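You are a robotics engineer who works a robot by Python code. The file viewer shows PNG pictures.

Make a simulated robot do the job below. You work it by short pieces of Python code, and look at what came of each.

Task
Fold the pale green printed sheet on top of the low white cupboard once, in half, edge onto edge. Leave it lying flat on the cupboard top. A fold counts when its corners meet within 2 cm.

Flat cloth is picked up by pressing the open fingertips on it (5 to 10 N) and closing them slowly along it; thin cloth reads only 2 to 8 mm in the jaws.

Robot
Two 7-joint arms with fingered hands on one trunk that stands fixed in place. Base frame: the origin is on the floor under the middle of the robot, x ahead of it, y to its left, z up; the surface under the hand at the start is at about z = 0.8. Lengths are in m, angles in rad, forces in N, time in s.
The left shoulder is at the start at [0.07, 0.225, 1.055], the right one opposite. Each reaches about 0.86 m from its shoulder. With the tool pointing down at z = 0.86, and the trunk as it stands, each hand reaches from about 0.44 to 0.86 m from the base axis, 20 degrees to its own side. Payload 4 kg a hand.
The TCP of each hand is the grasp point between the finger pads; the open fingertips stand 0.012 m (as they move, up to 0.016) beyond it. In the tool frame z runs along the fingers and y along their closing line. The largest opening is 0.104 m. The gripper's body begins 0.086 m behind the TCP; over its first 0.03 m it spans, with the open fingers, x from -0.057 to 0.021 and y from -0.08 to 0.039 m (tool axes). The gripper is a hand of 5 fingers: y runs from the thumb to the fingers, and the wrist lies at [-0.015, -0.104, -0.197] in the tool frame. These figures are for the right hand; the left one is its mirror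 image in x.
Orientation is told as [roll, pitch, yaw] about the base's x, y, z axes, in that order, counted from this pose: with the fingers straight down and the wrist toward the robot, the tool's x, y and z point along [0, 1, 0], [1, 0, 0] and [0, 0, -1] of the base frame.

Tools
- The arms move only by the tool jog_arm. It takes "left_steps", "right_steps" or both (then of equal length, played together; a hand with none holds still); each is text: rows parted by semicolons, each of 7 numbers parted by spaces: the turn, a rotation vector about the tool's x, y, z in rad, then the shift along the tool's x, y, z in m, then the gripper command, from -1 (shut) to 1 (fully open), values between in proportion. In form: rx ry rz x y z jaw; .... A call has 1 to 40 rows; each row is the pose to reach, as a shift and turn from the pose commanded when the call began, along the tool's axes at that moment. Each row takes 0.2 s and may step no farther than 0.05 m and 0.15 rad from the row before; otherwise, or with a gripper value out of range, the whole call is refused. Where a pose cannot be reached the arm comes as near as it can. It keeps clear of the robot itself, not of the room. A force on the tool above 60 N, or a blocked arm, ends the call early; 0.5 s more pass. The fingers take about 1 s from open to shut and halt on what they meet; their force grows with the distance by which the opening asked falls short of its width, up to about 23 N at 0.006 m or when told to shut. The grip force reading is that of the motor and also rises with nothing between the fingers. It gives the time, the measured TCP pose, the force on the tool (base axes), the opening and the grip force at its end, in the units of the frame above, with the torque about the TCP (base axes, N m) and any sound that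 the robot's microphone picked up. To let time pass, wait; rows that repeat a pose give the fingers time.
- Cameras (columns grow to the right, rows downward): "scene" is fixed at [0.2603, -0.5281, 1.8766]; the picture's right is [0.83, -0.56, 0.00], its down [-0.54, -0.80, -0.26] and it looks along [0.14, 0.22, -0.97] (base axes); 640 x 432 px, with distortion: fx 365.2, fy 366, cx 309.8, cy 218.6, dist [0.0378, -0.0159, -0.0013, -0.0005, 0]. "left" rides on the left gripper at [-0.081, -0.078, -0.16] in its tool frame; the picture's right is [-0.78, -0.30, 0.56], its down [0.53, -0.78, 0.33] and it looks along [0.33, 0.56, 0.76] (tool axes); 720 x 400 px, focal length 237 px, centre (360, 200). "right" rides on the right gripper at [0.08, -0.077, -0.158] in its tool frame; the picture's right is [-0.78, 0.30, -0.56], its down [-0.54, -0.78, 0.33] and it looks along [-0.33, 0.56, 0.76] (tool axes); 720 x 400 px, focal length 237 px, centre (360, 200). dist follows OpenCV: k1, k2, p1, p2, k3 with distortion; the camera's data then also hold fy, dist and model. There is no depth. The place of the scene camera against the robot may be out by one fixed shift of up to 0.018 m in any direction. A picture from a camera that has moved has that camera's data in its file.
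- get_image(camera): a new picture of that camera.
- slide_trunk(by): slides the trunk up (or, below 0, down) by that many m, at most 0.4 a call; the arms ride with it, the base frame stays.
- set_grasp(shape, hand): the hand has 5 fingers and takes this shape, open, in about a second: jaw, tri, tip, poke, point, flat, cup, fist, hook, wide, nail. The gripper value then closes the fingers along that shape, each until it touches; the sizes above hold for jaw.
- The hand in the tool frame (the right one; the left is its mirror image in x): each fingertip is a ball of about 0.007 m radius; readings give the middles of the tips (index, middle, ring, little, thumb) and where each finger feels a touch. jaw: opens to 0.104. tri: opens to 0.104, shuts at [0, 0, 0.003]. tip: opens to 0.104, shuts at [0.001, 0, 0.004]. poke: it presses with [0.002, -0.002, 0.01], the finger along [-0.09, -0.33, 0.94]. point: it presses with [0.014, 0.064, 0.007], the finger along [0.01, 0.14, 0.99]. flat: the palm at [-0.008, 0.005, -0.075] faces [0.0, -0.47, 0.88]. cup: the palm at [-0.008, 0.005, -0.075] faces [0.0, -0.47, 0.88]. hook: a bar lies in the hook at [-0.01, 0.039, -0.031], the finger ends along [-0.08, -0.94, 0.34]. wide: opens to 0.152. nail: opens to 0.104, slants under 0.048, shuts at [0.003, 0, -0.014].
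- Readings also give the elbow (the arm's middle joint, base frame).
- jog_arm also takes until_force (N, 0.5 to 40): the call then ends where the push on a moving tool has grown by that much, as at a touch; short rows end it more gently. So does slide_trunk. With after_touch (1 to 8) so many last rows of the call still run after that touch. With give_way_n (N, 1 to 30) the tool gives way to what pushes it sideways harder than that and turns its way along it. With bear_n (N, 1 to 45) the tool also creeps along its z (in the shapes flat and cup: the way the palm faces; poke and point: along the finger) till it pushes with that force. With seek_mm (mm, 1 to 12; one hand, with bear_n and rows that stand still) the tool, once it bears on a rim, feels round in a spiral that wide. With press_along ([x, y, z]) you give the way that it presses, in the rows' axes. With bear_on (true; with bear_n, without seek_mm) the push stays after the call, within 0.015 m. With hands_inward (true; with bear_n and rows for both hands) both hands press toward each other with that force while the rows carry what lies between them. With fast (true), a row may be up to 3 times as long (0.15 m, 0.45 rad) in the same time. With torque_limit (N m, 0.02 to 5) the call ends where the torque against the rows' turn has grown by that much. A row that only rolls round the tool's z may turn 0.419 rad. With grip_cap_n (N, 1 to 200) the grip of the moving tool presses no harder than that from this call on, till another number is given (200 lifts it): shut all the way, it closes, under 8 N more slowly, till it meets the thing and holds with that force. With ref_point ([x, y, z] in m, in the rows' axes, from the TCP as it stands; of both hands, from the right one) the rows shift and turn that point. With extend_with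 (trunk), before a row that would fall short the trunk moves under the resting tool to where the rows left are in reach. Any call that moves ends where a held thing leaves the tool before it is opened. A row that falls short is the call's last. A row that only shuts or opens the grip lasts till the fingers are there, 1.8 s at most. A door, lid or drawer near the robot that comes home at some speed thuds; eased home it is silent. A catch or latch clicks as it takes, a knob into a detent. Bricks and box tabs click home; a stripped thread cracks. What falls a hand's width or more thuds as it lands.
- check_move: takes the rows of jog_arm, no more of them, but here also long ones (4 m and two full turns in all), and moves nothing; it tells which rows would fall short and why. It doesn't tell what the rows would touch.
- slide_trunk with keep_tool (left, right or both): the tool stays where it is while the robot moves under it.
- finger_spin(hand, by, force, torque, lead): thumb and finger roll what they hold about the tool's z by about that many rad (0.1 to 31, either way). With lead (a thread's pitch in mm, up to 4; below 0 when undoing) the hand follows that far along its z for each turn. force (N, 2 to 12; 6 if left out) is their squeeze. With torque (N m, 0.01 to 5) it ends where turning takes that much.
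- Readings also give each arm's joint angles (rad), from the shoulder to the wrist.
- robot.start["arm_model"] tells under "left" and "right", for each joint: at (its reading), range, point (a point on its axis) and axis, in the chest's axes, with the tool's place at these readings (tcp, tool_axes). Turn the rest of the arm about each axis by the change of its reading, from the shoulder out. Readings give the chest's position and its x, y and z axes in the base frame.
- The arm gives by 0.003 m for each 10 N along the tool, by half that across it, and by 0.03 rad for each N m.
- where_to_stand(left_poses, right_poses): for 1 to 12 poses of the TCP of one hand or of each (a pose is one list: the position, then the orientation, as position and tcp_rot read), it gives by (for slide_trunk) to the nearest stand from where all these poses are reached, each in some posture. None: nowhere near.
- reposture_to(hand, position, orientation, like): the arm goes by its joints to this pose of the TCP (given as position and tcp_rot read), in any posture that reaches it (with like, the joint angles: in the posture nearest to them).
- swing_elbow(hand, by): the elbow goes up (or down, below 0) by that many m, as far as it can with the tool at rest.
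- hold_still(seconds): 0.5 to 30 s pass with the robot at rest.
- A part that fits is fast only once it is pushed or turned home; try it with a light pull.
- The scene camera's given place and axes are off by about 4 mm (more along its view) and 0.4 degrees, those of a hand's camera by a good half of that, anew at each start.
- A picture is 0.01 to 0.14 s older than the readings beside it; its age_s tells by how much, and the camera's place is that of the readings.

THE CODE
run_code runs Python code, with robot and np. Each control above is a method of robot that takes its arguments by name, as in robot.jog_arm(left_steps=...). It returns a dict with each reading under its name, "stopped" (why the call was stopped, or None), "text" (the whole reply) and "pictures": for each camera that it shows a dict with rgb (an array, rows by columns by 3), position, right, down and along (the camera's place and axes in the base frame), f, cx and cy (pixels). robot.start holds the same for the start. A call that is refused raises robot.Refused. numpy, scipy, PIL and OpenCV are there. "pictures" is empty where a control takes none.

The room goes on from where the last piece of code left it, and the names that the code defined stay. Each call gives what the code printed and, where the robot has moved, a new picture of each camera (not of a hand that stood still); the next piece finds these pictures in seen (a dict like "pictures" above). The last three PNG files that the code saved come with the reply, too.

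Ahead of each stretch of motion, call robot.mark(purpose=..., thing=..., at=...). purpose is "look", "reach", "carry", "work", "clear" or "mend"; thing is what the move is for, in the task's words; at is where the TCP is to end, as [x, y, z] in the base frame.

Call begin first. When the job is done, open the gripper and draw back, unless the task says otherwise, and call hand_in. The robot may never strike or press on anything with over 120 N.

Request:
begin()

```text
The code runs in /workdir/runs/start0.
time_s: 0.0
left_position: [0.61, -0.0333, 1.1506]
left_tcp_rot: [-0.001, 0.0, 0.002]
left_contact_force: [0.3, 0.2, 0.3]
left_wrist_torque: [-0.01, 0.01, 0.0]
left_gripper_width: 0.1036
left_grasp_force: 0.1
left_shape: jaw
left_fingertips: [[-0.0063, 0.0582, 0.0032], [0.0114, 0.059, 0.0043], [0.0284, 0.0603, -0.0005], [0.0428, 0.0568, -0.0191], [0.0006, -0.0589, 0.0019]]
left_joint angles: [1.705, -0.202, -0.555, 1.018, 0.428, -2.007, 0.646]
left_elbow: [0.388, 0.1472, 1.1147]
right_position: [0.3113, -0.4121, 1.0354]
right_tcp_rot: [-0.001, 0.001, -0.001]
right_contact_force: [1.1, -0.6, -1.0]
right_wrist_torque: [0.01, -0.01, 0.0]
right_gripper_width: 0.1034
right_grasp_force: 0.1
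right_shape: jaw
right_fingertips: [[0.0055, 0.0578, 0.003], [-0.0115, 0.0588, 0.004], [-0.0278, 0.0589, -0.0003], [-0.0429, 0.0568, -0.0193], [-0.0004, -0.0601, 0.002]]
right_joint angles: [-0.122, 1.293, 1.134, 2.288, 1.648, -1.962, 0.503]
right_elbow: [0.0693, -0.5489, 0.9801]
trunk travel left (down, up): [-0.55, 0.39]
chest position: [-0.0006, -0.0006, 1.0552]
chest axes: [[1.0, 0.0002, -0.0002], [-0.0002, 1.0, 0.0002], [0.0002, -0.0002, 1.0]]
at 0 s; pictures: scene, right, left
```

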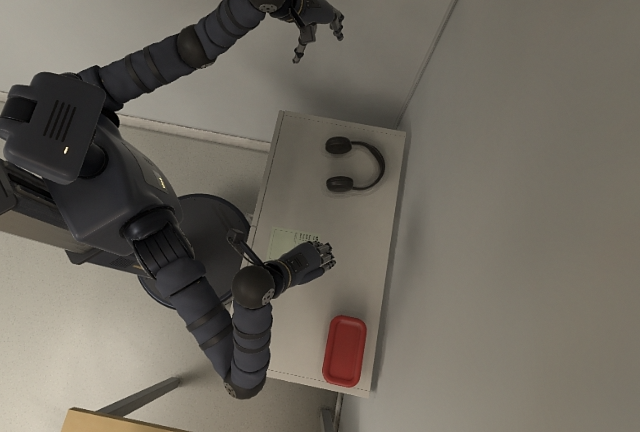

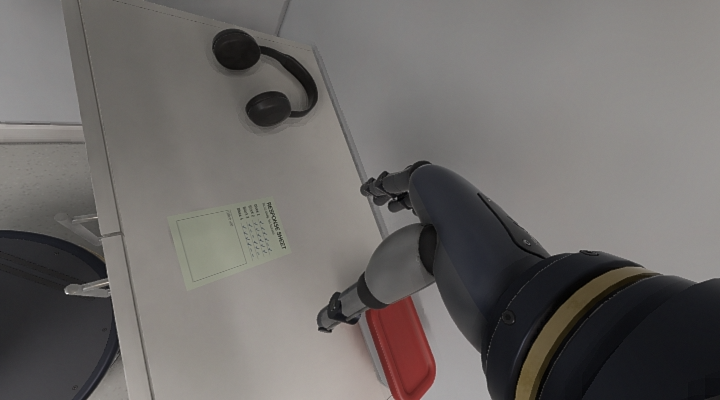

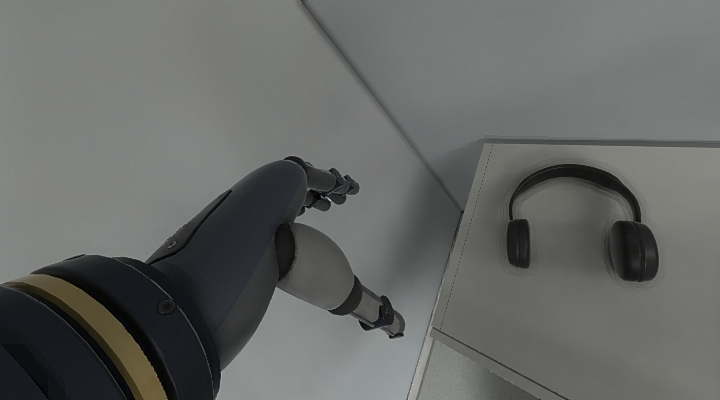

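```python
import cv2, json
from PIL import Image
s=robot.start
for k,v in s.items():
    if k=='pictures':
        for c,p in v.items():
            print(c,{kk:(vv if kk!='rgb' else vv.shape) for kk,vv in p.items()})
    elif k!='text': print(k,v)
def crop(p,x0,y0,x1,y1,sc,name):
    im=Image.fromarray(np.array(p['rgb']).astype(np.uint8)).crop((x0,y0,x1,y1)).resize((int((x1-x0)*sc),int((y1-y0)*sc)),Image.BICUBIC); im.save(name)
P0=s['pictures']
crop(P0['scene'],220,90,440,420,4,'a.png')
crop(P0['right'],140,170,320,310,7,'b.png')
```

```text
stopped None
time_s 0.0
left_position [0.61, -0.0333, 1.1506]
left_tcp_rot [-0.001, 0.0, 0.002]
left_contact_force [0.3, 0.2, 0.3]
left_wrist_torque [-0.01, 0.01, 0.0]
left_gripper_width 0.1036
left_grasp_force 0.1
left_shape jaw
left_fingertips [[-0.0063, 0.0582, 0.0032], [0.0114, 0.059, 0.0043], [0.0284, 0.0603, -0.0005], [0.0428, 0.0568, -0.0191], [0.0006, -0.0589, 0.0019]]
left_joint angles [1.705, -0.202, -0.555, 1.018, 0.428, -2.007, 0.646]
left_elbow [0.388, 0.1472, 1.1147]
right_position [0.3113, -0.4121, 1.0354]
right_tcp_rot [-0.001, 0.001, -0.001]
right_contact_force [1.1, -0.6, -1.0]
right_wrist_torque [0.01, -0.01, 0.0]
right_gripper_width 0.1034
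right_grasp_force 0.1
right_shape jaw
right_fingertips [[0.0055, 0.0578, 0.003], [-0.0115, 0.0588, 0.004], [-0.0278, 0.0589, -0.0003], [-0.0429, 0.0568, -0.0193], [-0.0004, -0.0601, 0.002]]
right_joint angles [-0.122, 1.293, 1.134, 2.288, 1.648, -1.962, 0.503]
right_elbow [0.0693, -0.5489, 0.9801]
trunk travel left (down, up) [-0.55, 0.39]
chest position [-0.0006, -0.0006, 1.0552]
chest axes [[1.0, 0.0002, -0.0002], [-0.0002, 1.0, 0.0002], [0.0002, -0.0002, 1.0]]
scene {'position': array([ 0.2603, -0.5281,  1.8766]), 'right': array([ 0.8309, -0.5564,  0.    ]), 'down': array([-0.5373, -0.8023, -0.2598]), 'along': array([ 0.1446,  0.2159, -0.9657]), 'f': 365.2, 'cx': 309.8, 'cy': 218.6, 'fy': 366.0, 'dist': array([ 0.0378, -0.0159, -0.0013, -0.0005,  0.    ]), 'model': 'radial', 'age_s': 0.097, 'rgb': (432, 640, 3)}
right {'position': array([ 0.2342, -0.3329,  1.1941]), 'right': array([ 0.2956, -0.7756,  0.5576]), 'down': array([-0.7756, -0.5357, -0.3339]), 'along': array([ 0.5577, -0.3338, -0.76  ]), 'f': 237.0, 'cx': 360.0, 'cy': 200.0, 'age_s': 0.03, 'rgb': (400, 720, 3)}
left {'position': array([ 0.5327, -0.1154,  1.31  ]), 'right': array([-0.2957, -0.7768, -0.556 ]), 'down': array([-0.7769,  0.5342, -0.3331]), 'along': array([ 0.5558,  0.3335, -0.7615]), 'f': 237.0, 'cx': 360.0, 'cy': 200.0, 'age_s': 0.052, 'rgb': (400, 720, 3)}
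arm_model {'left': {'at': [1.70519, -0.20246, -0.55484, 1.01753, 0.42743, -2.00783, 0.64507], 'range': [[-1.15192, 2.96706], [-0.40143, 2.56563], [-2.56563, 2.56563], [0.03491, 2.51327], [-2.86234, 2.86234], [-2.00713, 2.00713], [-3.00197, 3.00197]], 'point': [[0.0698, 0.1552, 0.0], [0.0698, 0.2252, 0.0], [0.1659, 0.2053, 0.013], [0.3858, 0.1486, 0.06], [0.4368, 0.0966, 0.1302], [0.505, -0.0182, 0.2933], [0.5381, -0.0182, 0.2494]], 'axis': [[0.0, -1.0, 0.0002], [-0.1341, 0.0002, 0.991], [-0.9707, 0.201, -0.1314], [-0.0987, -0.8327, -0.5448], [-0.3239, 0.5445, -0.7737], [-0.4798, -0.7993, -0.3617], [-0.6017, -0.0002, 0.7987]], 'slides': [False, False, False, False, False, False, False], 'tcp': [0.6095, -0.0332, 0.0961], 'tool_axes': [[-0.0005, 1.0, -0.0001], [1.0, 0.0005, -0.0001], [-0.0001, -0.0001, -1.0]]}, 'right': {'at': [-0.12217, 1.29364, 1.13411, 2.28882, 1.64759, -1.96088, 0.503], 'range': [[-1.15192, 2.96706], [-0.40143, 2.56563], [-2.56563, 2.56563], [0.03491, 2.51327], [-2.86234, 2.86234], [-2.00713, 2.00713], [-3.00197, 3.00197]], 'point': [[0.0698, -0.1548, 0.0001], [0.0698, -0.2248, 0.0001], [0.0665, -0.32, -0.0267], [0.0694, -0.5471, -0.0732], [0.1173, -0.5206, 0.0119], [0.2054, -0.4266, 0.1788], [0.2385, -0.4266, 0.1348]], 'axis': [[0.0, -1.0, 0.0002], [-0.9926, 0.0, 0.1218], [-0.0333, -0.9619, -0.2714], [-0.8499, -0.1157, 0.5142], [0.4181, 0.4461, 0.7913], [0.3851, -0.876, 0.2904], [0.602, 0.0, -0.7985]], 'slides': [False, False, False, False, False, False, False], 'tcp': [0.3099, -0.4116, -0.0185], 'tool_axes': [[-0.0002, 1.0, -0.0002], [1.0, 0.0002, 0.0002], [0.0002, -0.0002, -1.0]]}}
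at 0 s; pictures: a.png, b.png
```

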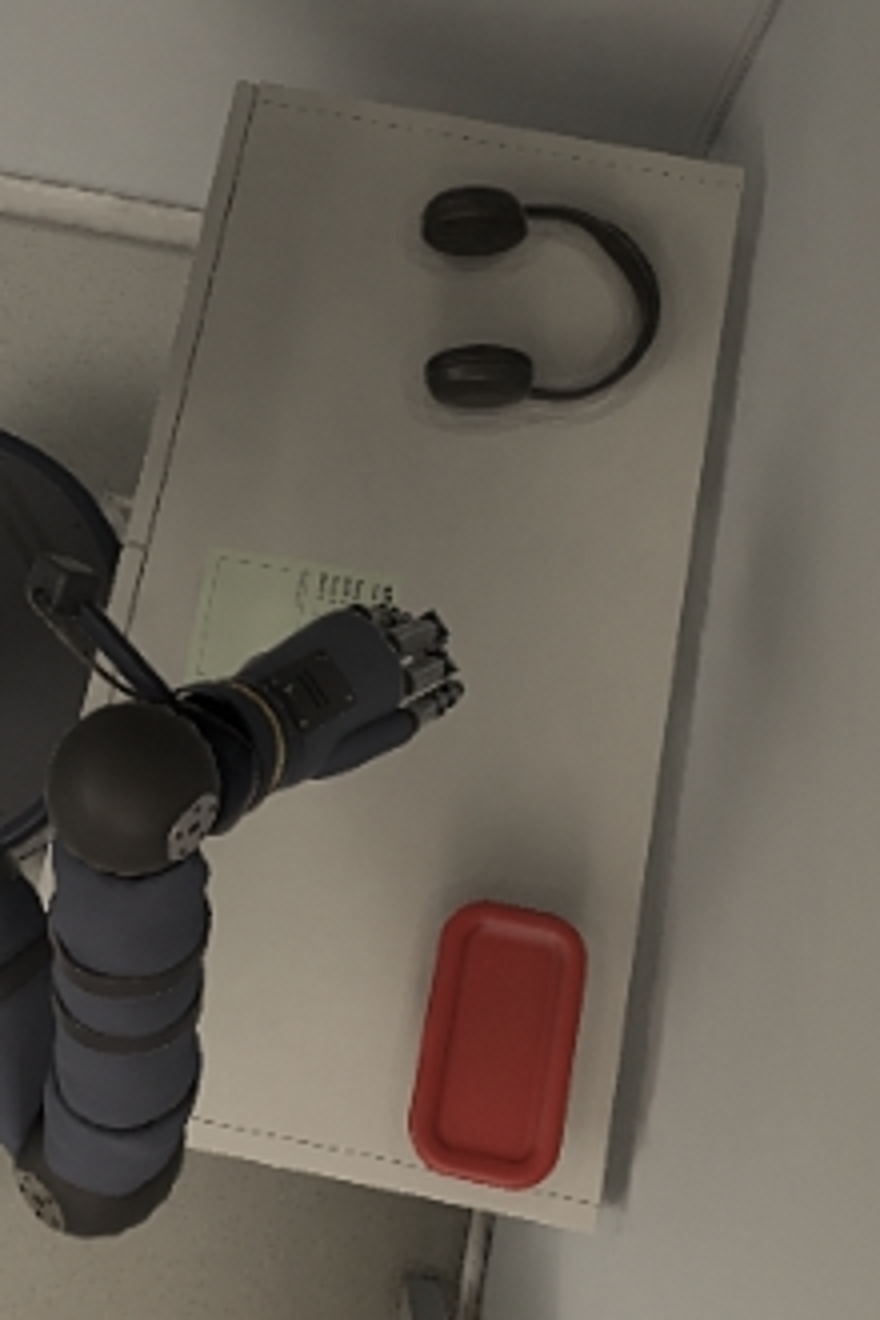

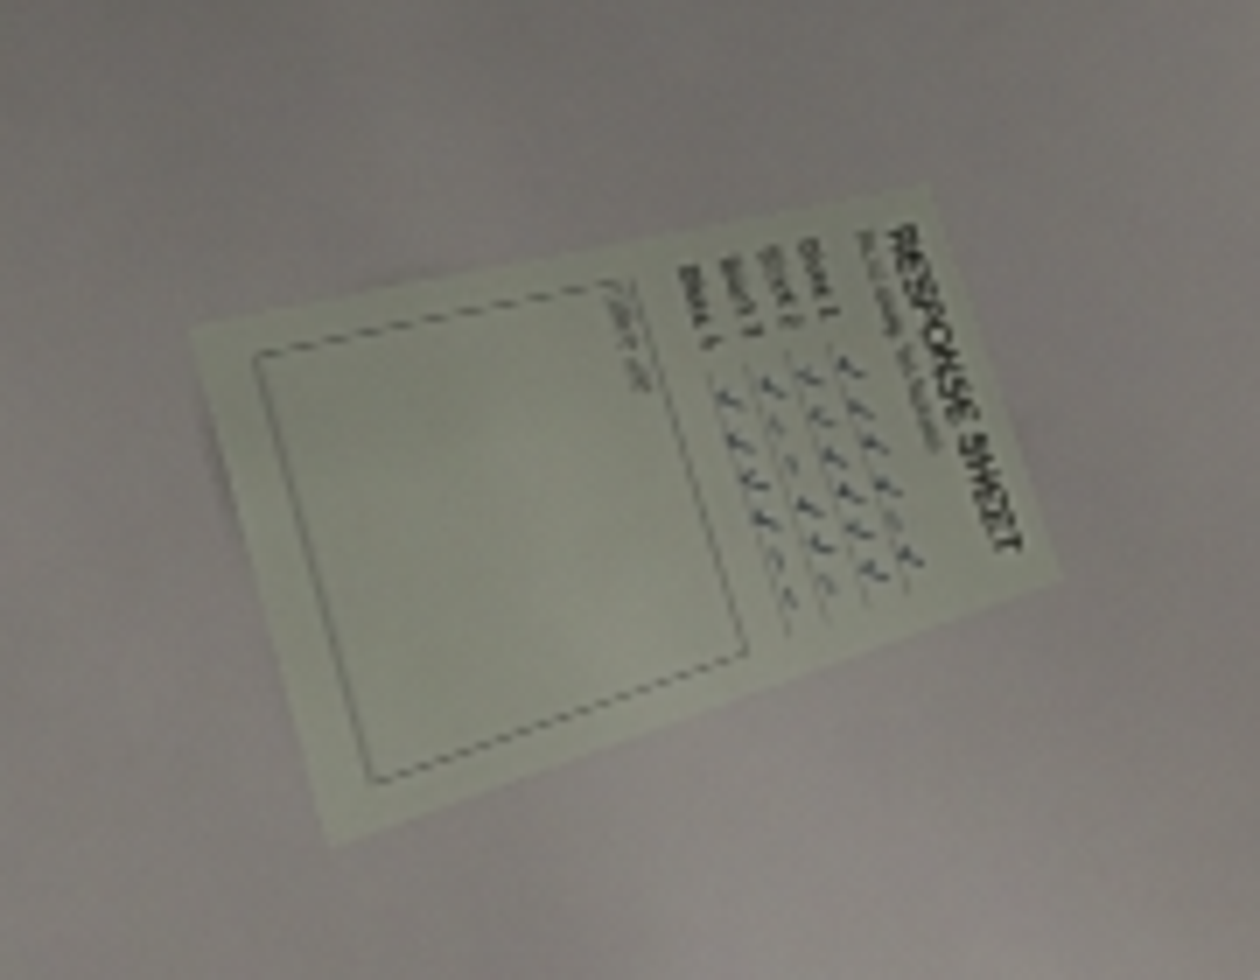

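```python
def ray(p,u,v):
    f=p['f']; fy=p.get('fy',f)
    if 'dist' in p and p['dist'] is not None:
        K=np.array([[f,0,p['cx']],[0,fy,p['cy']],[0,0,1.]])
        x,y=cv2.undistortPoints(np.array([[[u,v]]],float),K,np.array(p['dist'],float))[0,0]
    else: x,y=(u-p['cx'])/f,(v-p['cy'])/fy
    d=x*np.array(p['right'])+y*np.array(p['down'])+np.array(p['along'])
    return np.array(p['position'],float),d/np.linalg.norm(d)
def onz(p,u,v,z):
    o,d=ray(p,u,v); return o+d*(z-o[2])/d[2]
def tri(*obs):
    A=np.zeros((3,3));b=np.zeros(3);R=[]
    for p,u,v in obs:
        o,d=ray(p,u,v);M=np.eye(3)-np.outer(d,d);A+=M;b+=M@o;R.append((o,M))
    X=np.linalg.solve(A,b)
    return X,[round(float(np.linalg.norm(M@(X-o))),4) for o,M in R]
def proj(p,X):
    X=np.atleast_2d(np.array(X,float))-np.array(p['position'])
    c=np.stack([X@np.array(p['right']),X@np.array(p['down']),X@np.array(p['along'])],1)
    f=p['f']; fy=p.get('fy',f)
    K=np.array([[f,0,p['cx']],[0,fy,p['cy']],[0,0,1.]])
    d=np.array(p['dist'],float) if p.get('dist') is not None else np.zeros(5)
    return cv2.projectPoints(c,np.zeros(3),np.zeros(3),K,d)[0][:,0]
np.set_printoptions(precision=4,suppress=True,linewidth=160)
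S,R_,L=P0['scene'],P0['right'],P0['left']
print('sheet c',tri((S,271.7,227),(R_,167.1,216.9)))
print('back corner',tri((S,405.7,132.5),(R_,315,46),(L,484,143)))
print('back corner RL',tri((R_,315,46),(L,484,143)))
print('door gap',tri((S,220+140/4,90+546/4),(R_,120,234)))
print('front corner',tri((S,220+238/4,90+82/4),(L,429,336)))
crop(R_,40,0,440,400,3,'a.png')
crop(L,400,100,720,400,4,'b.png')
for z in (0.78,0.8,0.82):
    C=np.array([onz(R_,u,v,z) for u,v in [(167.1,216.9),(272.6,196.1),(291.9,252.6),(187.3,291.1)]])
    print(z,C,[np.linalg.norm(C[i]-C[(i+1)%4]) for i in range(4)])
```

```text
sheet c (array([ 0.3082, -0.2587,  0.8466]), [0.0014, 0.0014])
back corner (array([ 0.8418, -0.2258,  0.8002]), [0.005, 0.0094, 0.0047])
back corner RL (array([ 0.8496, -0.2284,  0.7927]), [0.0064, 0.0064])
door gap (array([ 0.2683, -0.244 ,  0.8837]), [0.004, 0.004])
front corner (array([0.5435, 0.074 , 0.8004]), [0.0002, 0.0002])
0.78 [[ 0.3218 -0.2461  0.78  ]
 [ 0.4332 -0.3497  0.78  ]
 [ 0.3594 -0.4286  0.78  ]
 [ 0.2483 -0.3248  0.78  ]] [np.float64(0.15211789854753063), np.float64(0.10805991745963642), np.float64(0.1520642330221302), np.float64(0.10759487702225672)]
0.8 [[ 0.3176 -0.2503  0.8   ]
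 [ 0.4236 -0.3489  0.8   ]
 [ 0.3534 -0.424   0.8   ]
 [ 0.2476 -0.3252  0.8   ]] [np.float64(0.14477098241386574), np.float64(0.10284089222613549), np.float64(0.14471990879985874), np.float64(0.10239831208517602)]
0.82 [[ 0.3133 -0.2545  0.82  ]
 [ 0.414  -0.3481  0.82  ]
 [ 0.3473 -0.4194  0.82  ]
 [ 0.247  -0.3255  0.82  ]] [np.float64(0.13742406628020098), np.float64(0.09762186699263459), np.float64(0.13737558457758733), np.float64(0.09720174714809528)]
at 0 s; pictures: a.png, b.png
```

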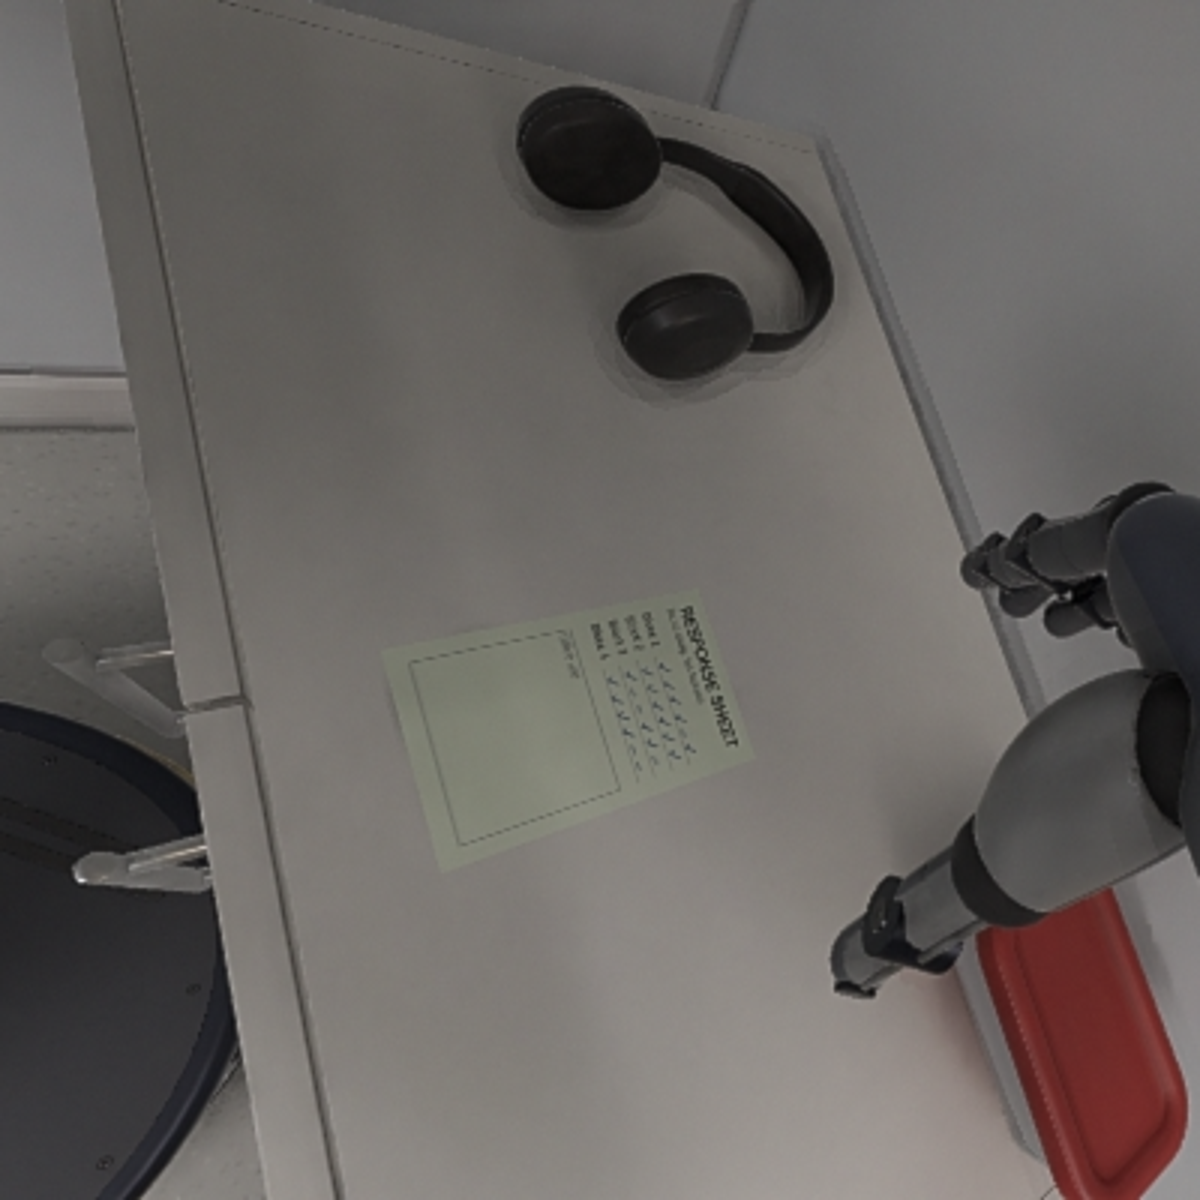

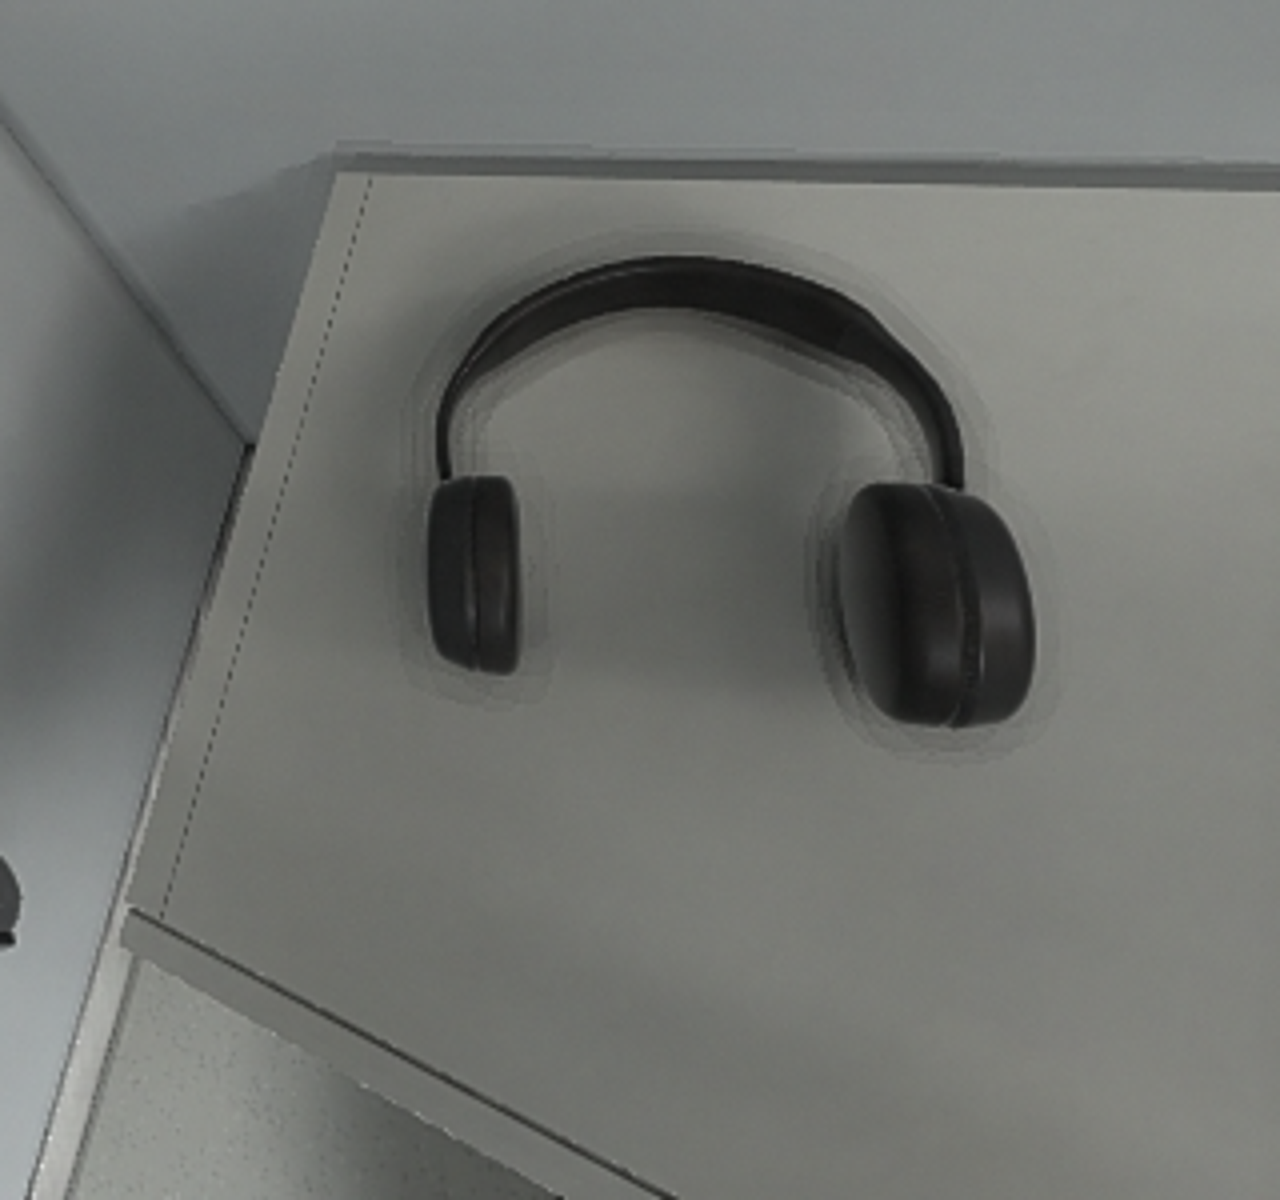

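```python
from scipy.spatial.transform import Rotation as Rot
Z0=0.791
C=np.array([onz(R_,u,v,Z0) for u,v in [(167.1,216.9),(272.6,196.1),(291.9,252.6),(187.3,291.1)]])
print(C,C.mean(0)); du=(C[1]-C[0]+C[2]-C[3]); print(np.degrees(np.arctan2(du[1],du[0])))
fe=[onz(R_,40+x/3,y/3,Z0) for x,y in [(66,10),(135,430),(187,712),(230,1000),(260,1195)]]
fl=[onz(L,400+x/4,100+y/4,Z0) for x,y in [(120,945),(560,1195)]]
print(np.array(fe),np.array(fl))
gap=[onz(R_,40+x/3,y/3,Z0) for x,y in [(118,10),(245,700),(333,1195)]]
print(np.array(gap)); d=gap[0]-gap[2]; print(np.degrees(np.arctan2(d[1],d[0])))
def topview(p,O,U,V,ur,vr,res,z,name=None,grid=0.05):
    us=np.arange(ur[1],ur[0],-res); vs=np.arange(vr[1],vr[0],-res)
    uu,vv=np.meshgrid(us,vs,indexing='ij')
    X=O[None,None]+uu[...,None]*U+vv[...,None]*V; X[...,2]=z
    q=proj(p,X.reshape(-1,3)).reshape(uu.shape+(2,)).astype(np.float32)
    im=cv2.remap(np.array(p['rgb']).astype(np.uint8),q[...,0],q[...,1],cv2.INTER_CUBIC)
    behind=((X-np.array(p['position']))@np.array(p['along']))<0.01; im[behind]=0
    if grid:
        ov=im.copy()
        for g in np.arange(np.ceil(ur[0]/grid),np.floor(ur[1]/grid)+1)*grid:
            y=int(round((ur[1]-g)/res)); cv2.line(ov,(0,y),(im.shape[1],y),(255,255,0),1); cv2.putText(im,'%.3g'%(g+0),(2,y-2),0,0.4,(255,255,0))
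        for g in np.arange(np.ceil(vr[0]/grid),np.floor(vr[1]/grid)+1)*grid:
            x=int(round((vr[1]-g)/res)); cv2.line(ov,(x,0),(x,im.shape[0]),(255,255,0),1); cv2.putText(im,'%.3g'%(g+0),(x+2,12),0,0.4,(255,255,0))
        im=cv2.addWeighted(im,0.8,ov,0.2,0)
    if name: Image.fromarray(im).save(name)
    return im
a=np.arctan2(d[1],d[0])-np.pi/2
U=np.array([np.cos(a),np.sin(a),0]);V=np.array([-np.sin(a),np.cos(a),0]);Zv=np.array([0,0,1.])
O=np.array(fe[2]);O[2]=0
print(O,U,V)
for p,n in ((S,'a.png'),(R_,'b.png'),(L,'c.png')): topview(p,O,U,V,(-0.45,0.55),(-0.5,0.55),0.001,Z0,n)
print([( (c-O)@U,(c-O)@V) for c in C])
```

```text
[[ 0.3195 -0.2485  0.791 ]
 [ 0.4279 -0.3493  0.791 ]
 [ 0.3561 -0.4261  0.791 ]
 [ 0.248  -0.325   0.791 ]] [ 0.3379 -0.3372  0.791 ]
-42.99021555736348
[[ 0.5166  0.0368  0.791 ]
 [ 0.3557 -0.122   0.791 ]
 [ 0.2666 -0.2121  0.791 ]
 [ 0.1859 -0.2902  0.791 ]
 [ 0.1372 -0.3376  0.791 ]] [[ 0.5428  0.0756  0.791 ]
 [ 0.4191 -0.0475  0.791 ]]
[[ 0.5343  0.03    0.791 ]
 [ 0.2788 -0.2236  0.791 ]
 [ 0.1415 -0.3587  0.791 ]]
44.70041542201075
[ 0.2666 -0.2121  0.    ] [ 0.7034 -0.7108  0.    ] [0.7108 0.7034 0.    ]
[(np.float64(0.0629763118007604), np.float64(0.012013093667788716)), (np.float64(0.2109238493766703), np.float64(0.01820600028115687)), (np.float64(0.2149766223099794), np.float64(-0.08690535103859717)), (np.float64(0.06706304441010588), np.float64(-0.09264391198877495))]
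at 0 s; pictures: a.png, b.png, c.png
```

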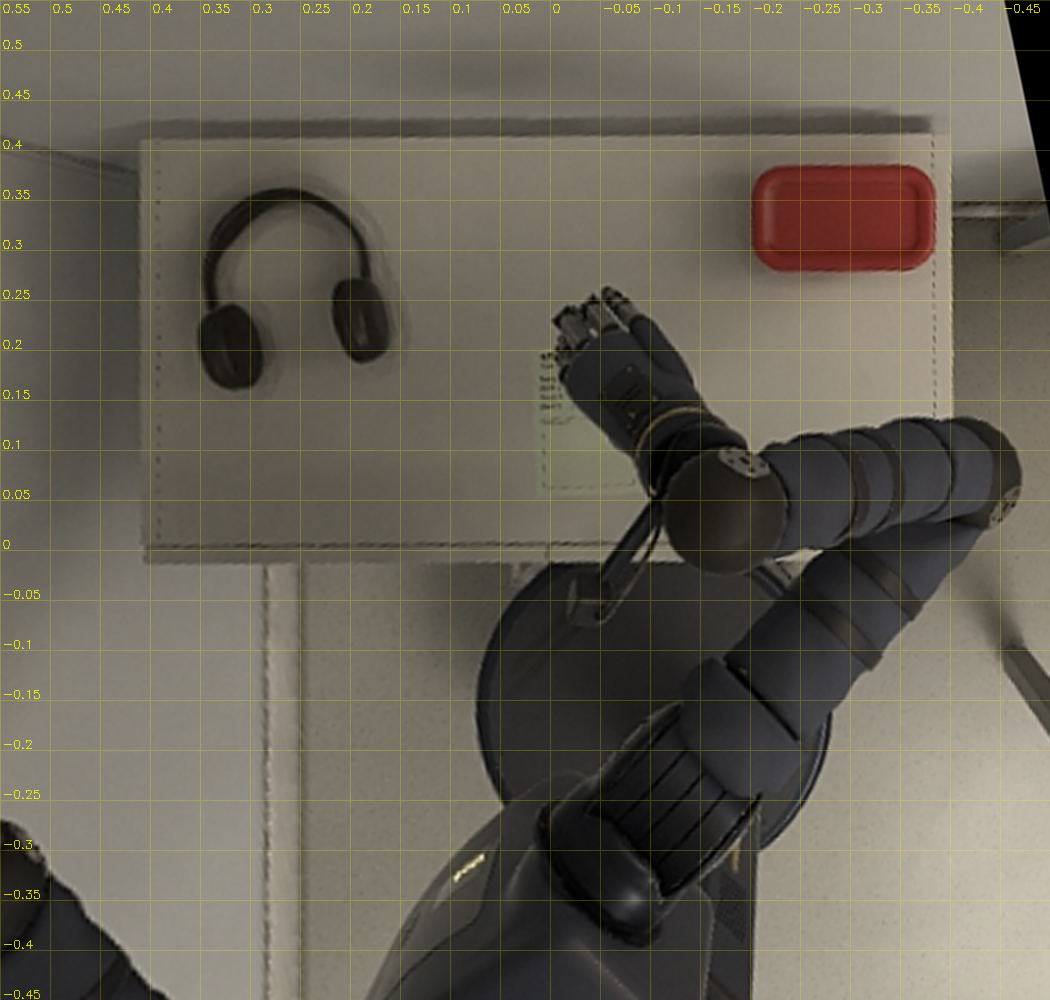

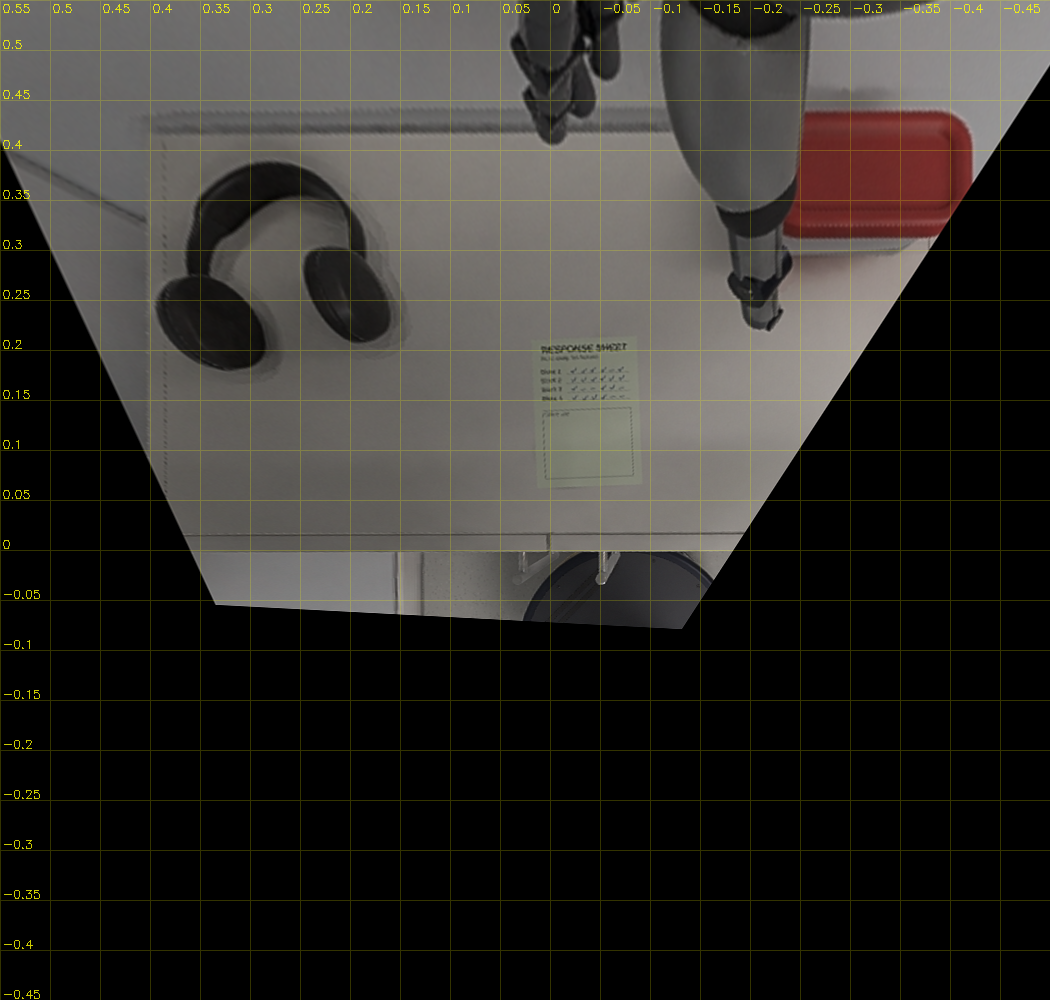

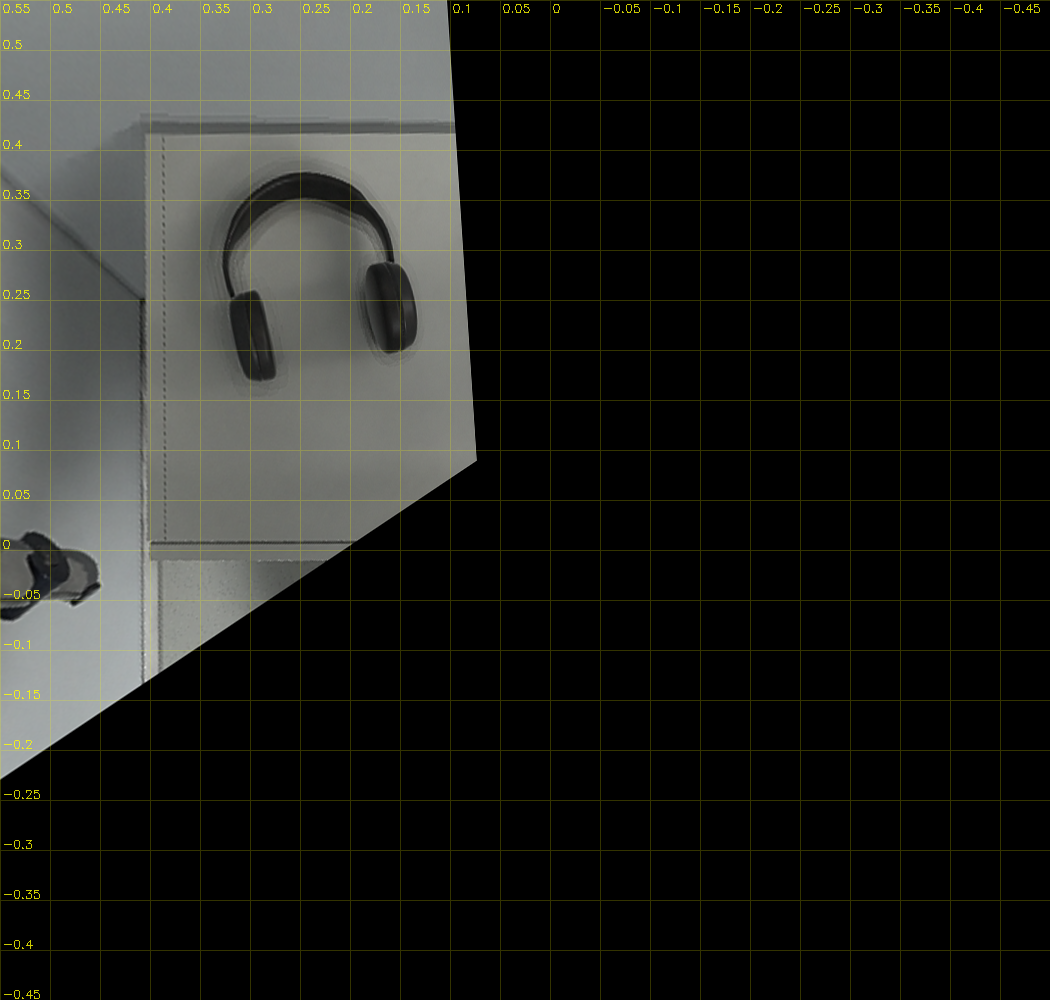

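```python
from scipy.optimize import least_squares
AM=robot.start['arm_model']
R0=np.array([[0,1,0],[1,0,0],[0,0,-1.]]).T
def rpy2R(r): return Rot.from_euler('xyz',r).as_matrix()@R0
def R2rpy(R): return Rot.from_matrix(R@R0.T).as_euler('xyz')
def fk(h,q,chest):
    m=AM[h];R=np.eye(3);t=np.zeros(3);pts=[]
    for i in range(7):
        p=np.array(m['point'][i]);a=np.array(m['axis'][i]);a=a/np.linalg.norm(a)
        pts.append(R@p+t+chest)
        Ri=Rot.from_rotvec(a*(q[i]-m['at'][i])).as_matrix()
        t=R@(p-Ri@p)+t;R=R@Ri
    return R@np.array(m['tcp'])+t+chest,R@np.array(m['tool_axes']).T,np.array(pts)
def ik(h,p,R,chest,q0,w=0.002):
    rg=np.array(AM[h]['range']);mid=rg.mean(1);half=(rg[:,1]-rg[:,0])/2
    def f(q):
        pp,RR,_=fk(h,q,chest)
        return np.r_[pp-p,0.2*Rot.from_matrix(RR@R.T).as_rotvec(),w*((q-mid)/half)**3,0.3*w*(q-q0)]
    r=least_squares(f,np.clip(q0,rg[:,0]+1e-3,rg[:,1]-1e-3),bounds=(rg[:,0],rg[:,1]))
    return r.x,np.linalg.norm(r.fun[:6])
def W(u,v,h): return O+u*U+v*V+(Z0+h)*Zv
def UV(p): p=np.array(p); return np.array([(p-O)@U,(p-O)@V,p[2]-Z0])
def rot(ax,deg): return Rot.from_rotvec(np.array(ax)*np.radians(deg)).as_matrix()
yawU=np.degrees(np.arctan2(U[1],U[0]))
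def RR(lean,dyaw=0): return rot(Zv,dyaw)@rot(V,lean)@rot(Zv,yawU+90)@R0
def RL(th,dyaw): return rot(Zv,dyaw)@rot(V,-th)@rot(Zv,yawU)@R0
print(RR(20)[:,2]@U, RL(45,0)[:,2]@U)
tipL=np.array([-0.014,0.064,0.0])
qR=np.array(s['right_joint angles']);qL=np.array(s['left_joint angles'])
Rp=[(W(0.205,-0.034,0.01),RR(20,2)),(W(0.105,0.08,0.01),RR(20))]
Lp=[]
for (u,h,th,dy) in [(-0.02,-0.04,50,-35),(0.03,0.08,40,-35),(0.08,0.01,15,-35),(0.035,0.01,15,-35)]:
    R=RL(th,dy);Lp.append((W(u,0.08,h)-R@tipL,R))
for dz in (0,0.1,0.2,0.3):
    ch=np.array([0,0,1.055+dz]);print('dz',dz)
    for h,Ps,q in (('right',Rp,qR),('left',Lp,qL)):
        for p,R in Ps:
            q,e=ik(h,p,R,ch,q);pts=fk(h,q,ch)[2]
            print(h,round(e,4),np.round(q,2),'elbow',np.round(pts[3],2),'wrist',np.round(pts[5],2))
pose=lambda p,R:[float(x) for x in np.r_[p,R2rpy(R)]]
print(robot.where_to_stand(left_poses=[pose(*x) for x in Lp],right_poses=[pose(*x) for x in Rp])['text'])
```

```text
-0.34202014332566866 0.7071067811865475
dz 0
right 0.0 [-0.18  1.19  0.28  1.81  1.87 -1.4  -0.57] elbow [ 0.07 -0.53  0.94] wrist [ 0.37 -0.51  0.98]
right 0.0 [ 0.24  1.14 -0.26  2.12  1.62 -1.18 -0.08] elbow [ 0.12 -0.52  0.92] wrist [ 0.38 -0.36  0.98]
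left 0.0 [-0.14  0.26 -0.58  1.94  1.52 -0.79 -1.36] elbow [0.04 0.3  0.73] wrist [0.29 0.12 0.75]
left 0.0 [ 0.31  0.27 -0.77  2.19  0.99 -0.91 -0.41] elbow [0.18 0.3  0.75] wrist [0.33 0.08 0.91]
left 0.0 [ 0.8   0.24 -1.14  1.96  0.9  -1.07  0.01] elbow [0.31 0.29 0.84] wrist [0.37 0.   0.95]
left 0.0 [ 0.84  0.37 -1.23  2.12  0.88 -1.02  0.13] elbow [0.31 0.33 0.85] wrist [0.34 0.03 0.95]
dz 0.1
right 0.0 [-0.15  1.03  0.13  1.69  1.72 -1.35 -0.73] elbow [ 0.06 -0.51  0.99] wrist [ 0.37 -0.51  0.98]
right 0.0 [ 0.07  0.99 -0.29  1.99  1.46 -1.1  -0.26] elbow [ 0.1  -0.5   0.97] wrist [ 0.38 -0.36  0.98]
left 0.0 [ 0.4   0.53 -1.42  1.59 -0.    0.39  0.48] elbow [0.19 0.38 0.89] wrist [0.29 0.12 0.75]
left 0.0 [ 0.83  0.56 -1.58  1.99  0.34 -0.14  0.5 ] elbow [0.28 0.38 0.96] wrist [0.33 0.08 0.91]
left 0.0 [ 0.91  0.32 -1.5   1.8   0.85 -0.67  0.1 ] elbow [0.32 0.31 0.96] wrist [0.37 0.   0.95]
left 0.0 [ 0.73  0.41 -1.37  1.96  0.78 -0.77  0.03] elbow [0.28 0.34 0.93] wrist [0.34 0.03 0.95]
dz 0.2
right 0.0 [-0.08  0.84  0.02  1.47  1.58 -1.31 -0.93] elbow [ 0.07 -0.47  1.04] wrist [ 0.37 -0.51  0.98]
right 0.0 [-0.01  0.8  -0.31  1.77  1.36 -1.05 -0.49] elbow [ 0.09 -0.46  1.02] wrist [ 0.38 -0.36  0.98]
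left 0.0 [ 0.32  0.34 -1.38  1.12 -0.07  0.69  0.43] elbow [0.17 0.32 0.95] wrist [0.29 0.12 0.75]
left 0.0 [ 0.66  0.49 -1.58  1.7  -0.    0.08  0.68] elbow [0.25 0.36 1.02] wrist [0.33 0.08 0.91]
left 0.0 [ 0.81  0.27 -1.62  1.55  0.85 -0.43 -0.03] elbow [0.3  0.29 1.03] wrist [0.37 0.   0.95]
left 0.0 [ 0.6   0.38 -1.42  1.7   0.79 -0.56 -0.18] elbow [0.25 0.33 1.  ] wrist [0.34 0.03 0.95]
dz 0.3
right 0.0 [ 0.03  0.65 -0.01  1.13  1.45 -1.29 -1.2 ] elbow [ 0.1  -0.42  1.09] wrist [ 0.37 -0.51  0.98]
right 0.0 [-0.01  0.58 -0.28  1.45  1.3  -1.03 -0.79] elbow [ 0.09 -0.4   1.08] wrist [ 0.38 -0.36  0.98]
left 0.0098 [ 0.33 -0.11 -1.2   0.13 -0.24  1.2   0.34] elbow [0.18 0.17 1.05] wrist [0.29 0.12 0.76]
left 0.0 [ 0.43  0.35 -1.4   1.31 -0.34  0.35  0.79] elbow [0.2  0.32 1.07] wrist [0.33 0.08 0.91]
left 0.0 [ 0.9   0.1  -2.02  1.18  0.12 -0.03  0.91] elbow [0.32 0.24 1.14] wrist [0.37 0.   0.95]
left 0.0 [ 0.81  0.24 -1.92  1.35  0.32 -0.11  0.56] elbow [0.3  0.29 1.13] wrist [0.34 0.03 0.95]
by: 0.0
at 0 s; pictures: scene
```

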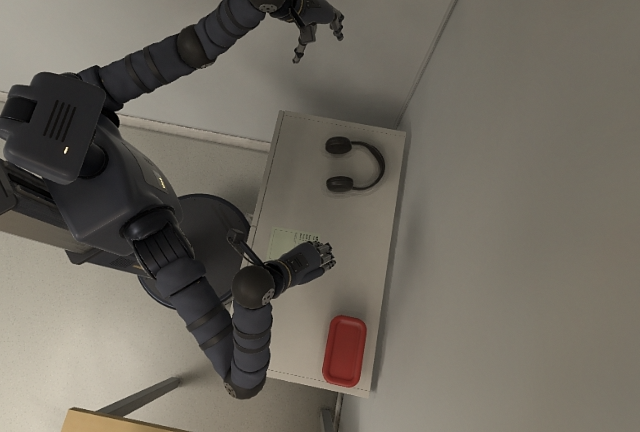

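```python
from scipy.spatial.transform import Slerp
last=dict(robot.start)
def upd(r):
    global last
    last={**last,**r}; return r
def meas(h): return np.array(last[h+'_position'],float),rpy2R(last[h+'_tcp_rot'])
cmd={h:meas(h) for h in ('left','right')}
def rows(h,path,base=None):
    p0,Rb=base if base is not None else cmd[h]
    return '; '.join(' '.join('%.5f'%x for x in np.r_[Rot.from_matrix(Rb.T@R).as_rotvec(),Rb.T@(p-p0),np.clip(j,-1,1)]) for p,R,j in path)
def ease(n): t=np.arange(1,n+1)/n; return 0.5*t+0.5*(3*t*t-2*t**3)
def seg(p0,Ra,j0,p1,Rb,j1,n,via=None,e=True):
    sl=Slerp([0,1],Rot.from_matrix([Ra,Rb]));out=[]
    for t in (ease(n) if e else np.arange(1,n+1)/n):
        p=p0+(p1-p0)*t if via is None else (1-t)**2*p0+2*t*(1-t)*via+t*t*p1
        out.append((p,sl(min(t,1)).as_matrix(),j0+(j1-j0)*t))
    return out
def jw(w): return 2*w/0.104-1
def show(r,hs=('left','right')):
    print('stopped',r.get('stopped'),'t',r.get('time_s'))
    for h in hs:
        print(h,'uvh',UV(r[h+'_position']),'rpy',r[h+'_tcp_rot'],'F',r[h+'_contact_force'],'w',r[h+'_gripper_width'],'elbow',UV(r[h+'_elbow']),'q',r[h+'_joint angles'])
def tips(h):
    p,R=meas(h); return np.array([p+R@np.array(t) for t in last[h+'_fingertips']])
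pT=W(0.205,-0.034,0.012)
robot.mark(purpose='reach',thing='pale green printed sheet',at=[float(x) for x in pT])
r=upd(robot.set_grasp(shape='tip',hand='right'))
print(r['text'])
path=seg(*cmd['right'],1,W(0.205,-0.034,0.055),RR(20,2.3),jw(0.06),11,via=W(0.205,-0.05,0.15))
print(robot.check_move(right_steps=rows('right',path))['text'])
```

```text
time_s: 0.9
left_position: [0.6099, -0.0335, 1.1507]
left_tcp_rot: [-0.001, 0.0, 0.002]
left_contact_force: [0.7, -0.4, -0.7]
left_wrist_torque: [0.01, 0.03, 0.0]
left_gripper_width: 0.1036
left_grasp_force: 0.1
left_shape: jaw
left_fingertips: [[-0.0063, 0.0582, 0.0032], [0.0114, 0.059, 0.0043], [0.0284, 0.0603, -0.0005], [0.0428, 0.0568, -0.0191], [0.0006, -0.0589, 0.0019]]
left_joint angles: [1.705, -0.202, -0.555, 1.018, 0.428, -2.007, 0.646]
left_elbow: [0.388, 0.1472, 1.1147]
right_position: [0.3111, -0.4122, 1.0355]
right_tcp_rot: [-0.001, 0.001, -0.001]
right_contact_force: [0.3, 0.3, -0.1]
right_wrist_torque: [0.0, 0.01, -0.01]
right_gripper_width: 0.1029
right_grasp_force: 0.0
right_shape: tip
right_fingertips: [[0.0006, 0.0583, 0.0032], [-0.0083, -0.0046, -0.0417], [-0.0248, -0.0072, -0.0521], [-0.0375, -0.0075, -0.0555], [-0.0004, -0.0601, 0.002]]
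right_joint angles: [-0.122, 1.293, 1.134, 2.288, 1.648, -1.962, 0.503]
right_elbow: [0.0698, -0.5521, 0.9799]
trunk travel left (down, up): [-0.55, 0.39]
chest position: [-0.0007, -0.0006, 1.0552]
chest axes: [[1.0, -0.0001, -0.0001], [0.0001, 1.0, 0.0002], [0.0001, -0.0002, 1.0]]
every row is in reach
right fingertips at the last pose, as now bent (base frame): [[0.424, -0.337, 0.845], [0.399, -0.4, 0.883], [0.411, -0.415, 0.887], [0.419, -0.425, 0.887], [0.345, -0.424, 0.845]]
at 1 s; pictures: scene
```

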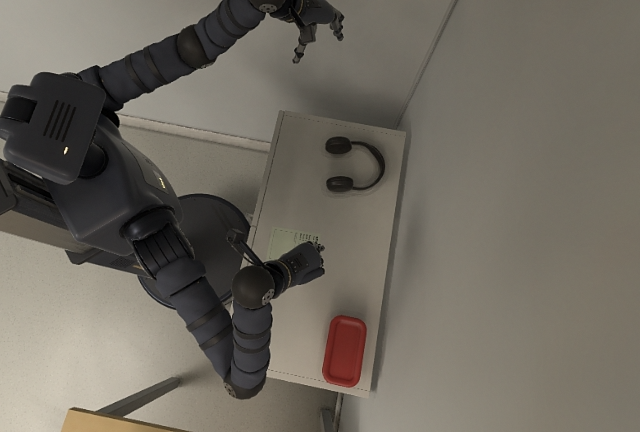

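```python
def jog(lp=None,rp=None,**kw):
    a={}
    if lp is not None: a['left_steps']=rows('left',lp)
    if rp is not None: a['right_steps']=rows('right',rp)
    r=upd(robot.jog_arm(**a,**kw))
    for h,pp in (('left',lp),('right',rp)):
        if pp is not None:
            cmd[h]=(pp[-1][0],pp[-1][1]) if (r['stopped'] is None and not kw) else meas(h)
    return r
path=seg(*cmd['right'],1,W(0.205,-0.034,0.05),RR(25,2.3),jw(0.058),11,via=W(0.205,-0.05,0.15))
r=jog(rp=path); show(r,['right']); print(r['right_fingertips']); print([UV(t) for t in tips('right')])
```

```text
stopped None t 3.6
right uvh [ 0.2048 -0.0348  0.0517] rpy [0.436, 0.001, 0.818] F [-0.1, 0.6, 0.6] w 0.0549 elbow [ 0.1034 -0.3551  0.1463] q [-0.049, 1.197, 0.264, 1.77, 1.944, -1.543, -0.485]
[[0.0003, 0.0343, 0.004], [-0.0086, -0.0041, -0.0482], [-0.0251, -0.0068, -0.0559], [-0.0351, -0.0083, -0.0623], [-0.0003, -0.0333, 0.0034]]
[array([ 0.2015, -0.0006,  0.0482]), array([ 0.2331, -0.0378,  0.0918]), array([ 0.2514, -0.0398,  0.0918]), array([ 0.2632, -0.0409,  0.0934]), array([ 0.2049, -0.0682,  0.0485])]
at 4 s; pictures: scene, right
```

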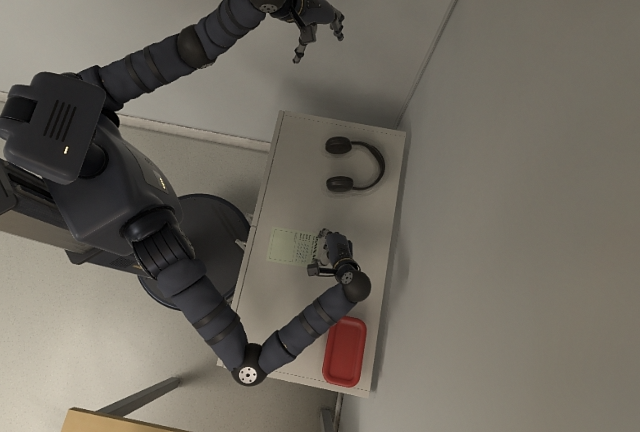

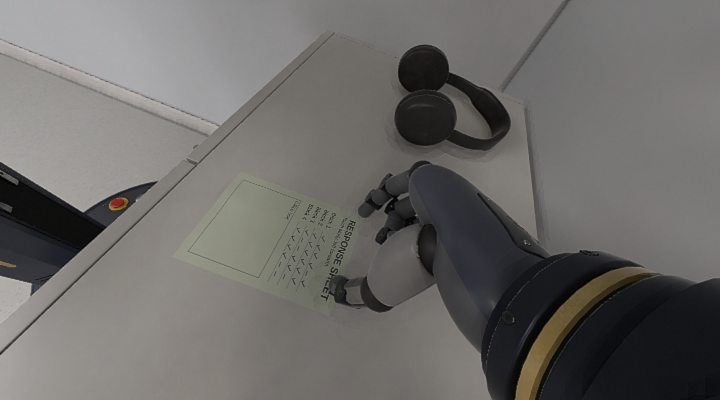

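```python
R1=seen['right'];S1=seen['scene']
crop(R1,160,150,400,340,5,'a.png')
def green(p):
    im=np.array(p['rgb']).astype(float); im=cv2.GaussianBlur(im,(0,0),0.7)
    return (im[...,1]-0.5*(im[...,0]+im[...,2]))/(im.mean(2)+20)
g=green(R1); Image.fromarray(np.clip(g*1500+60,0,255).astype(np.uint8)).crop((160,150,400,340)).resize((1200,950),Image.BICUBIC).save('b.png')
topview(R1,O,U,V,(-0.02,0.25),(-0.15,0.1),0.00025,Z0,'c.png',grid=0.02)
```

```text
at 4 s; pictures: a.png, b.png, c.png
```

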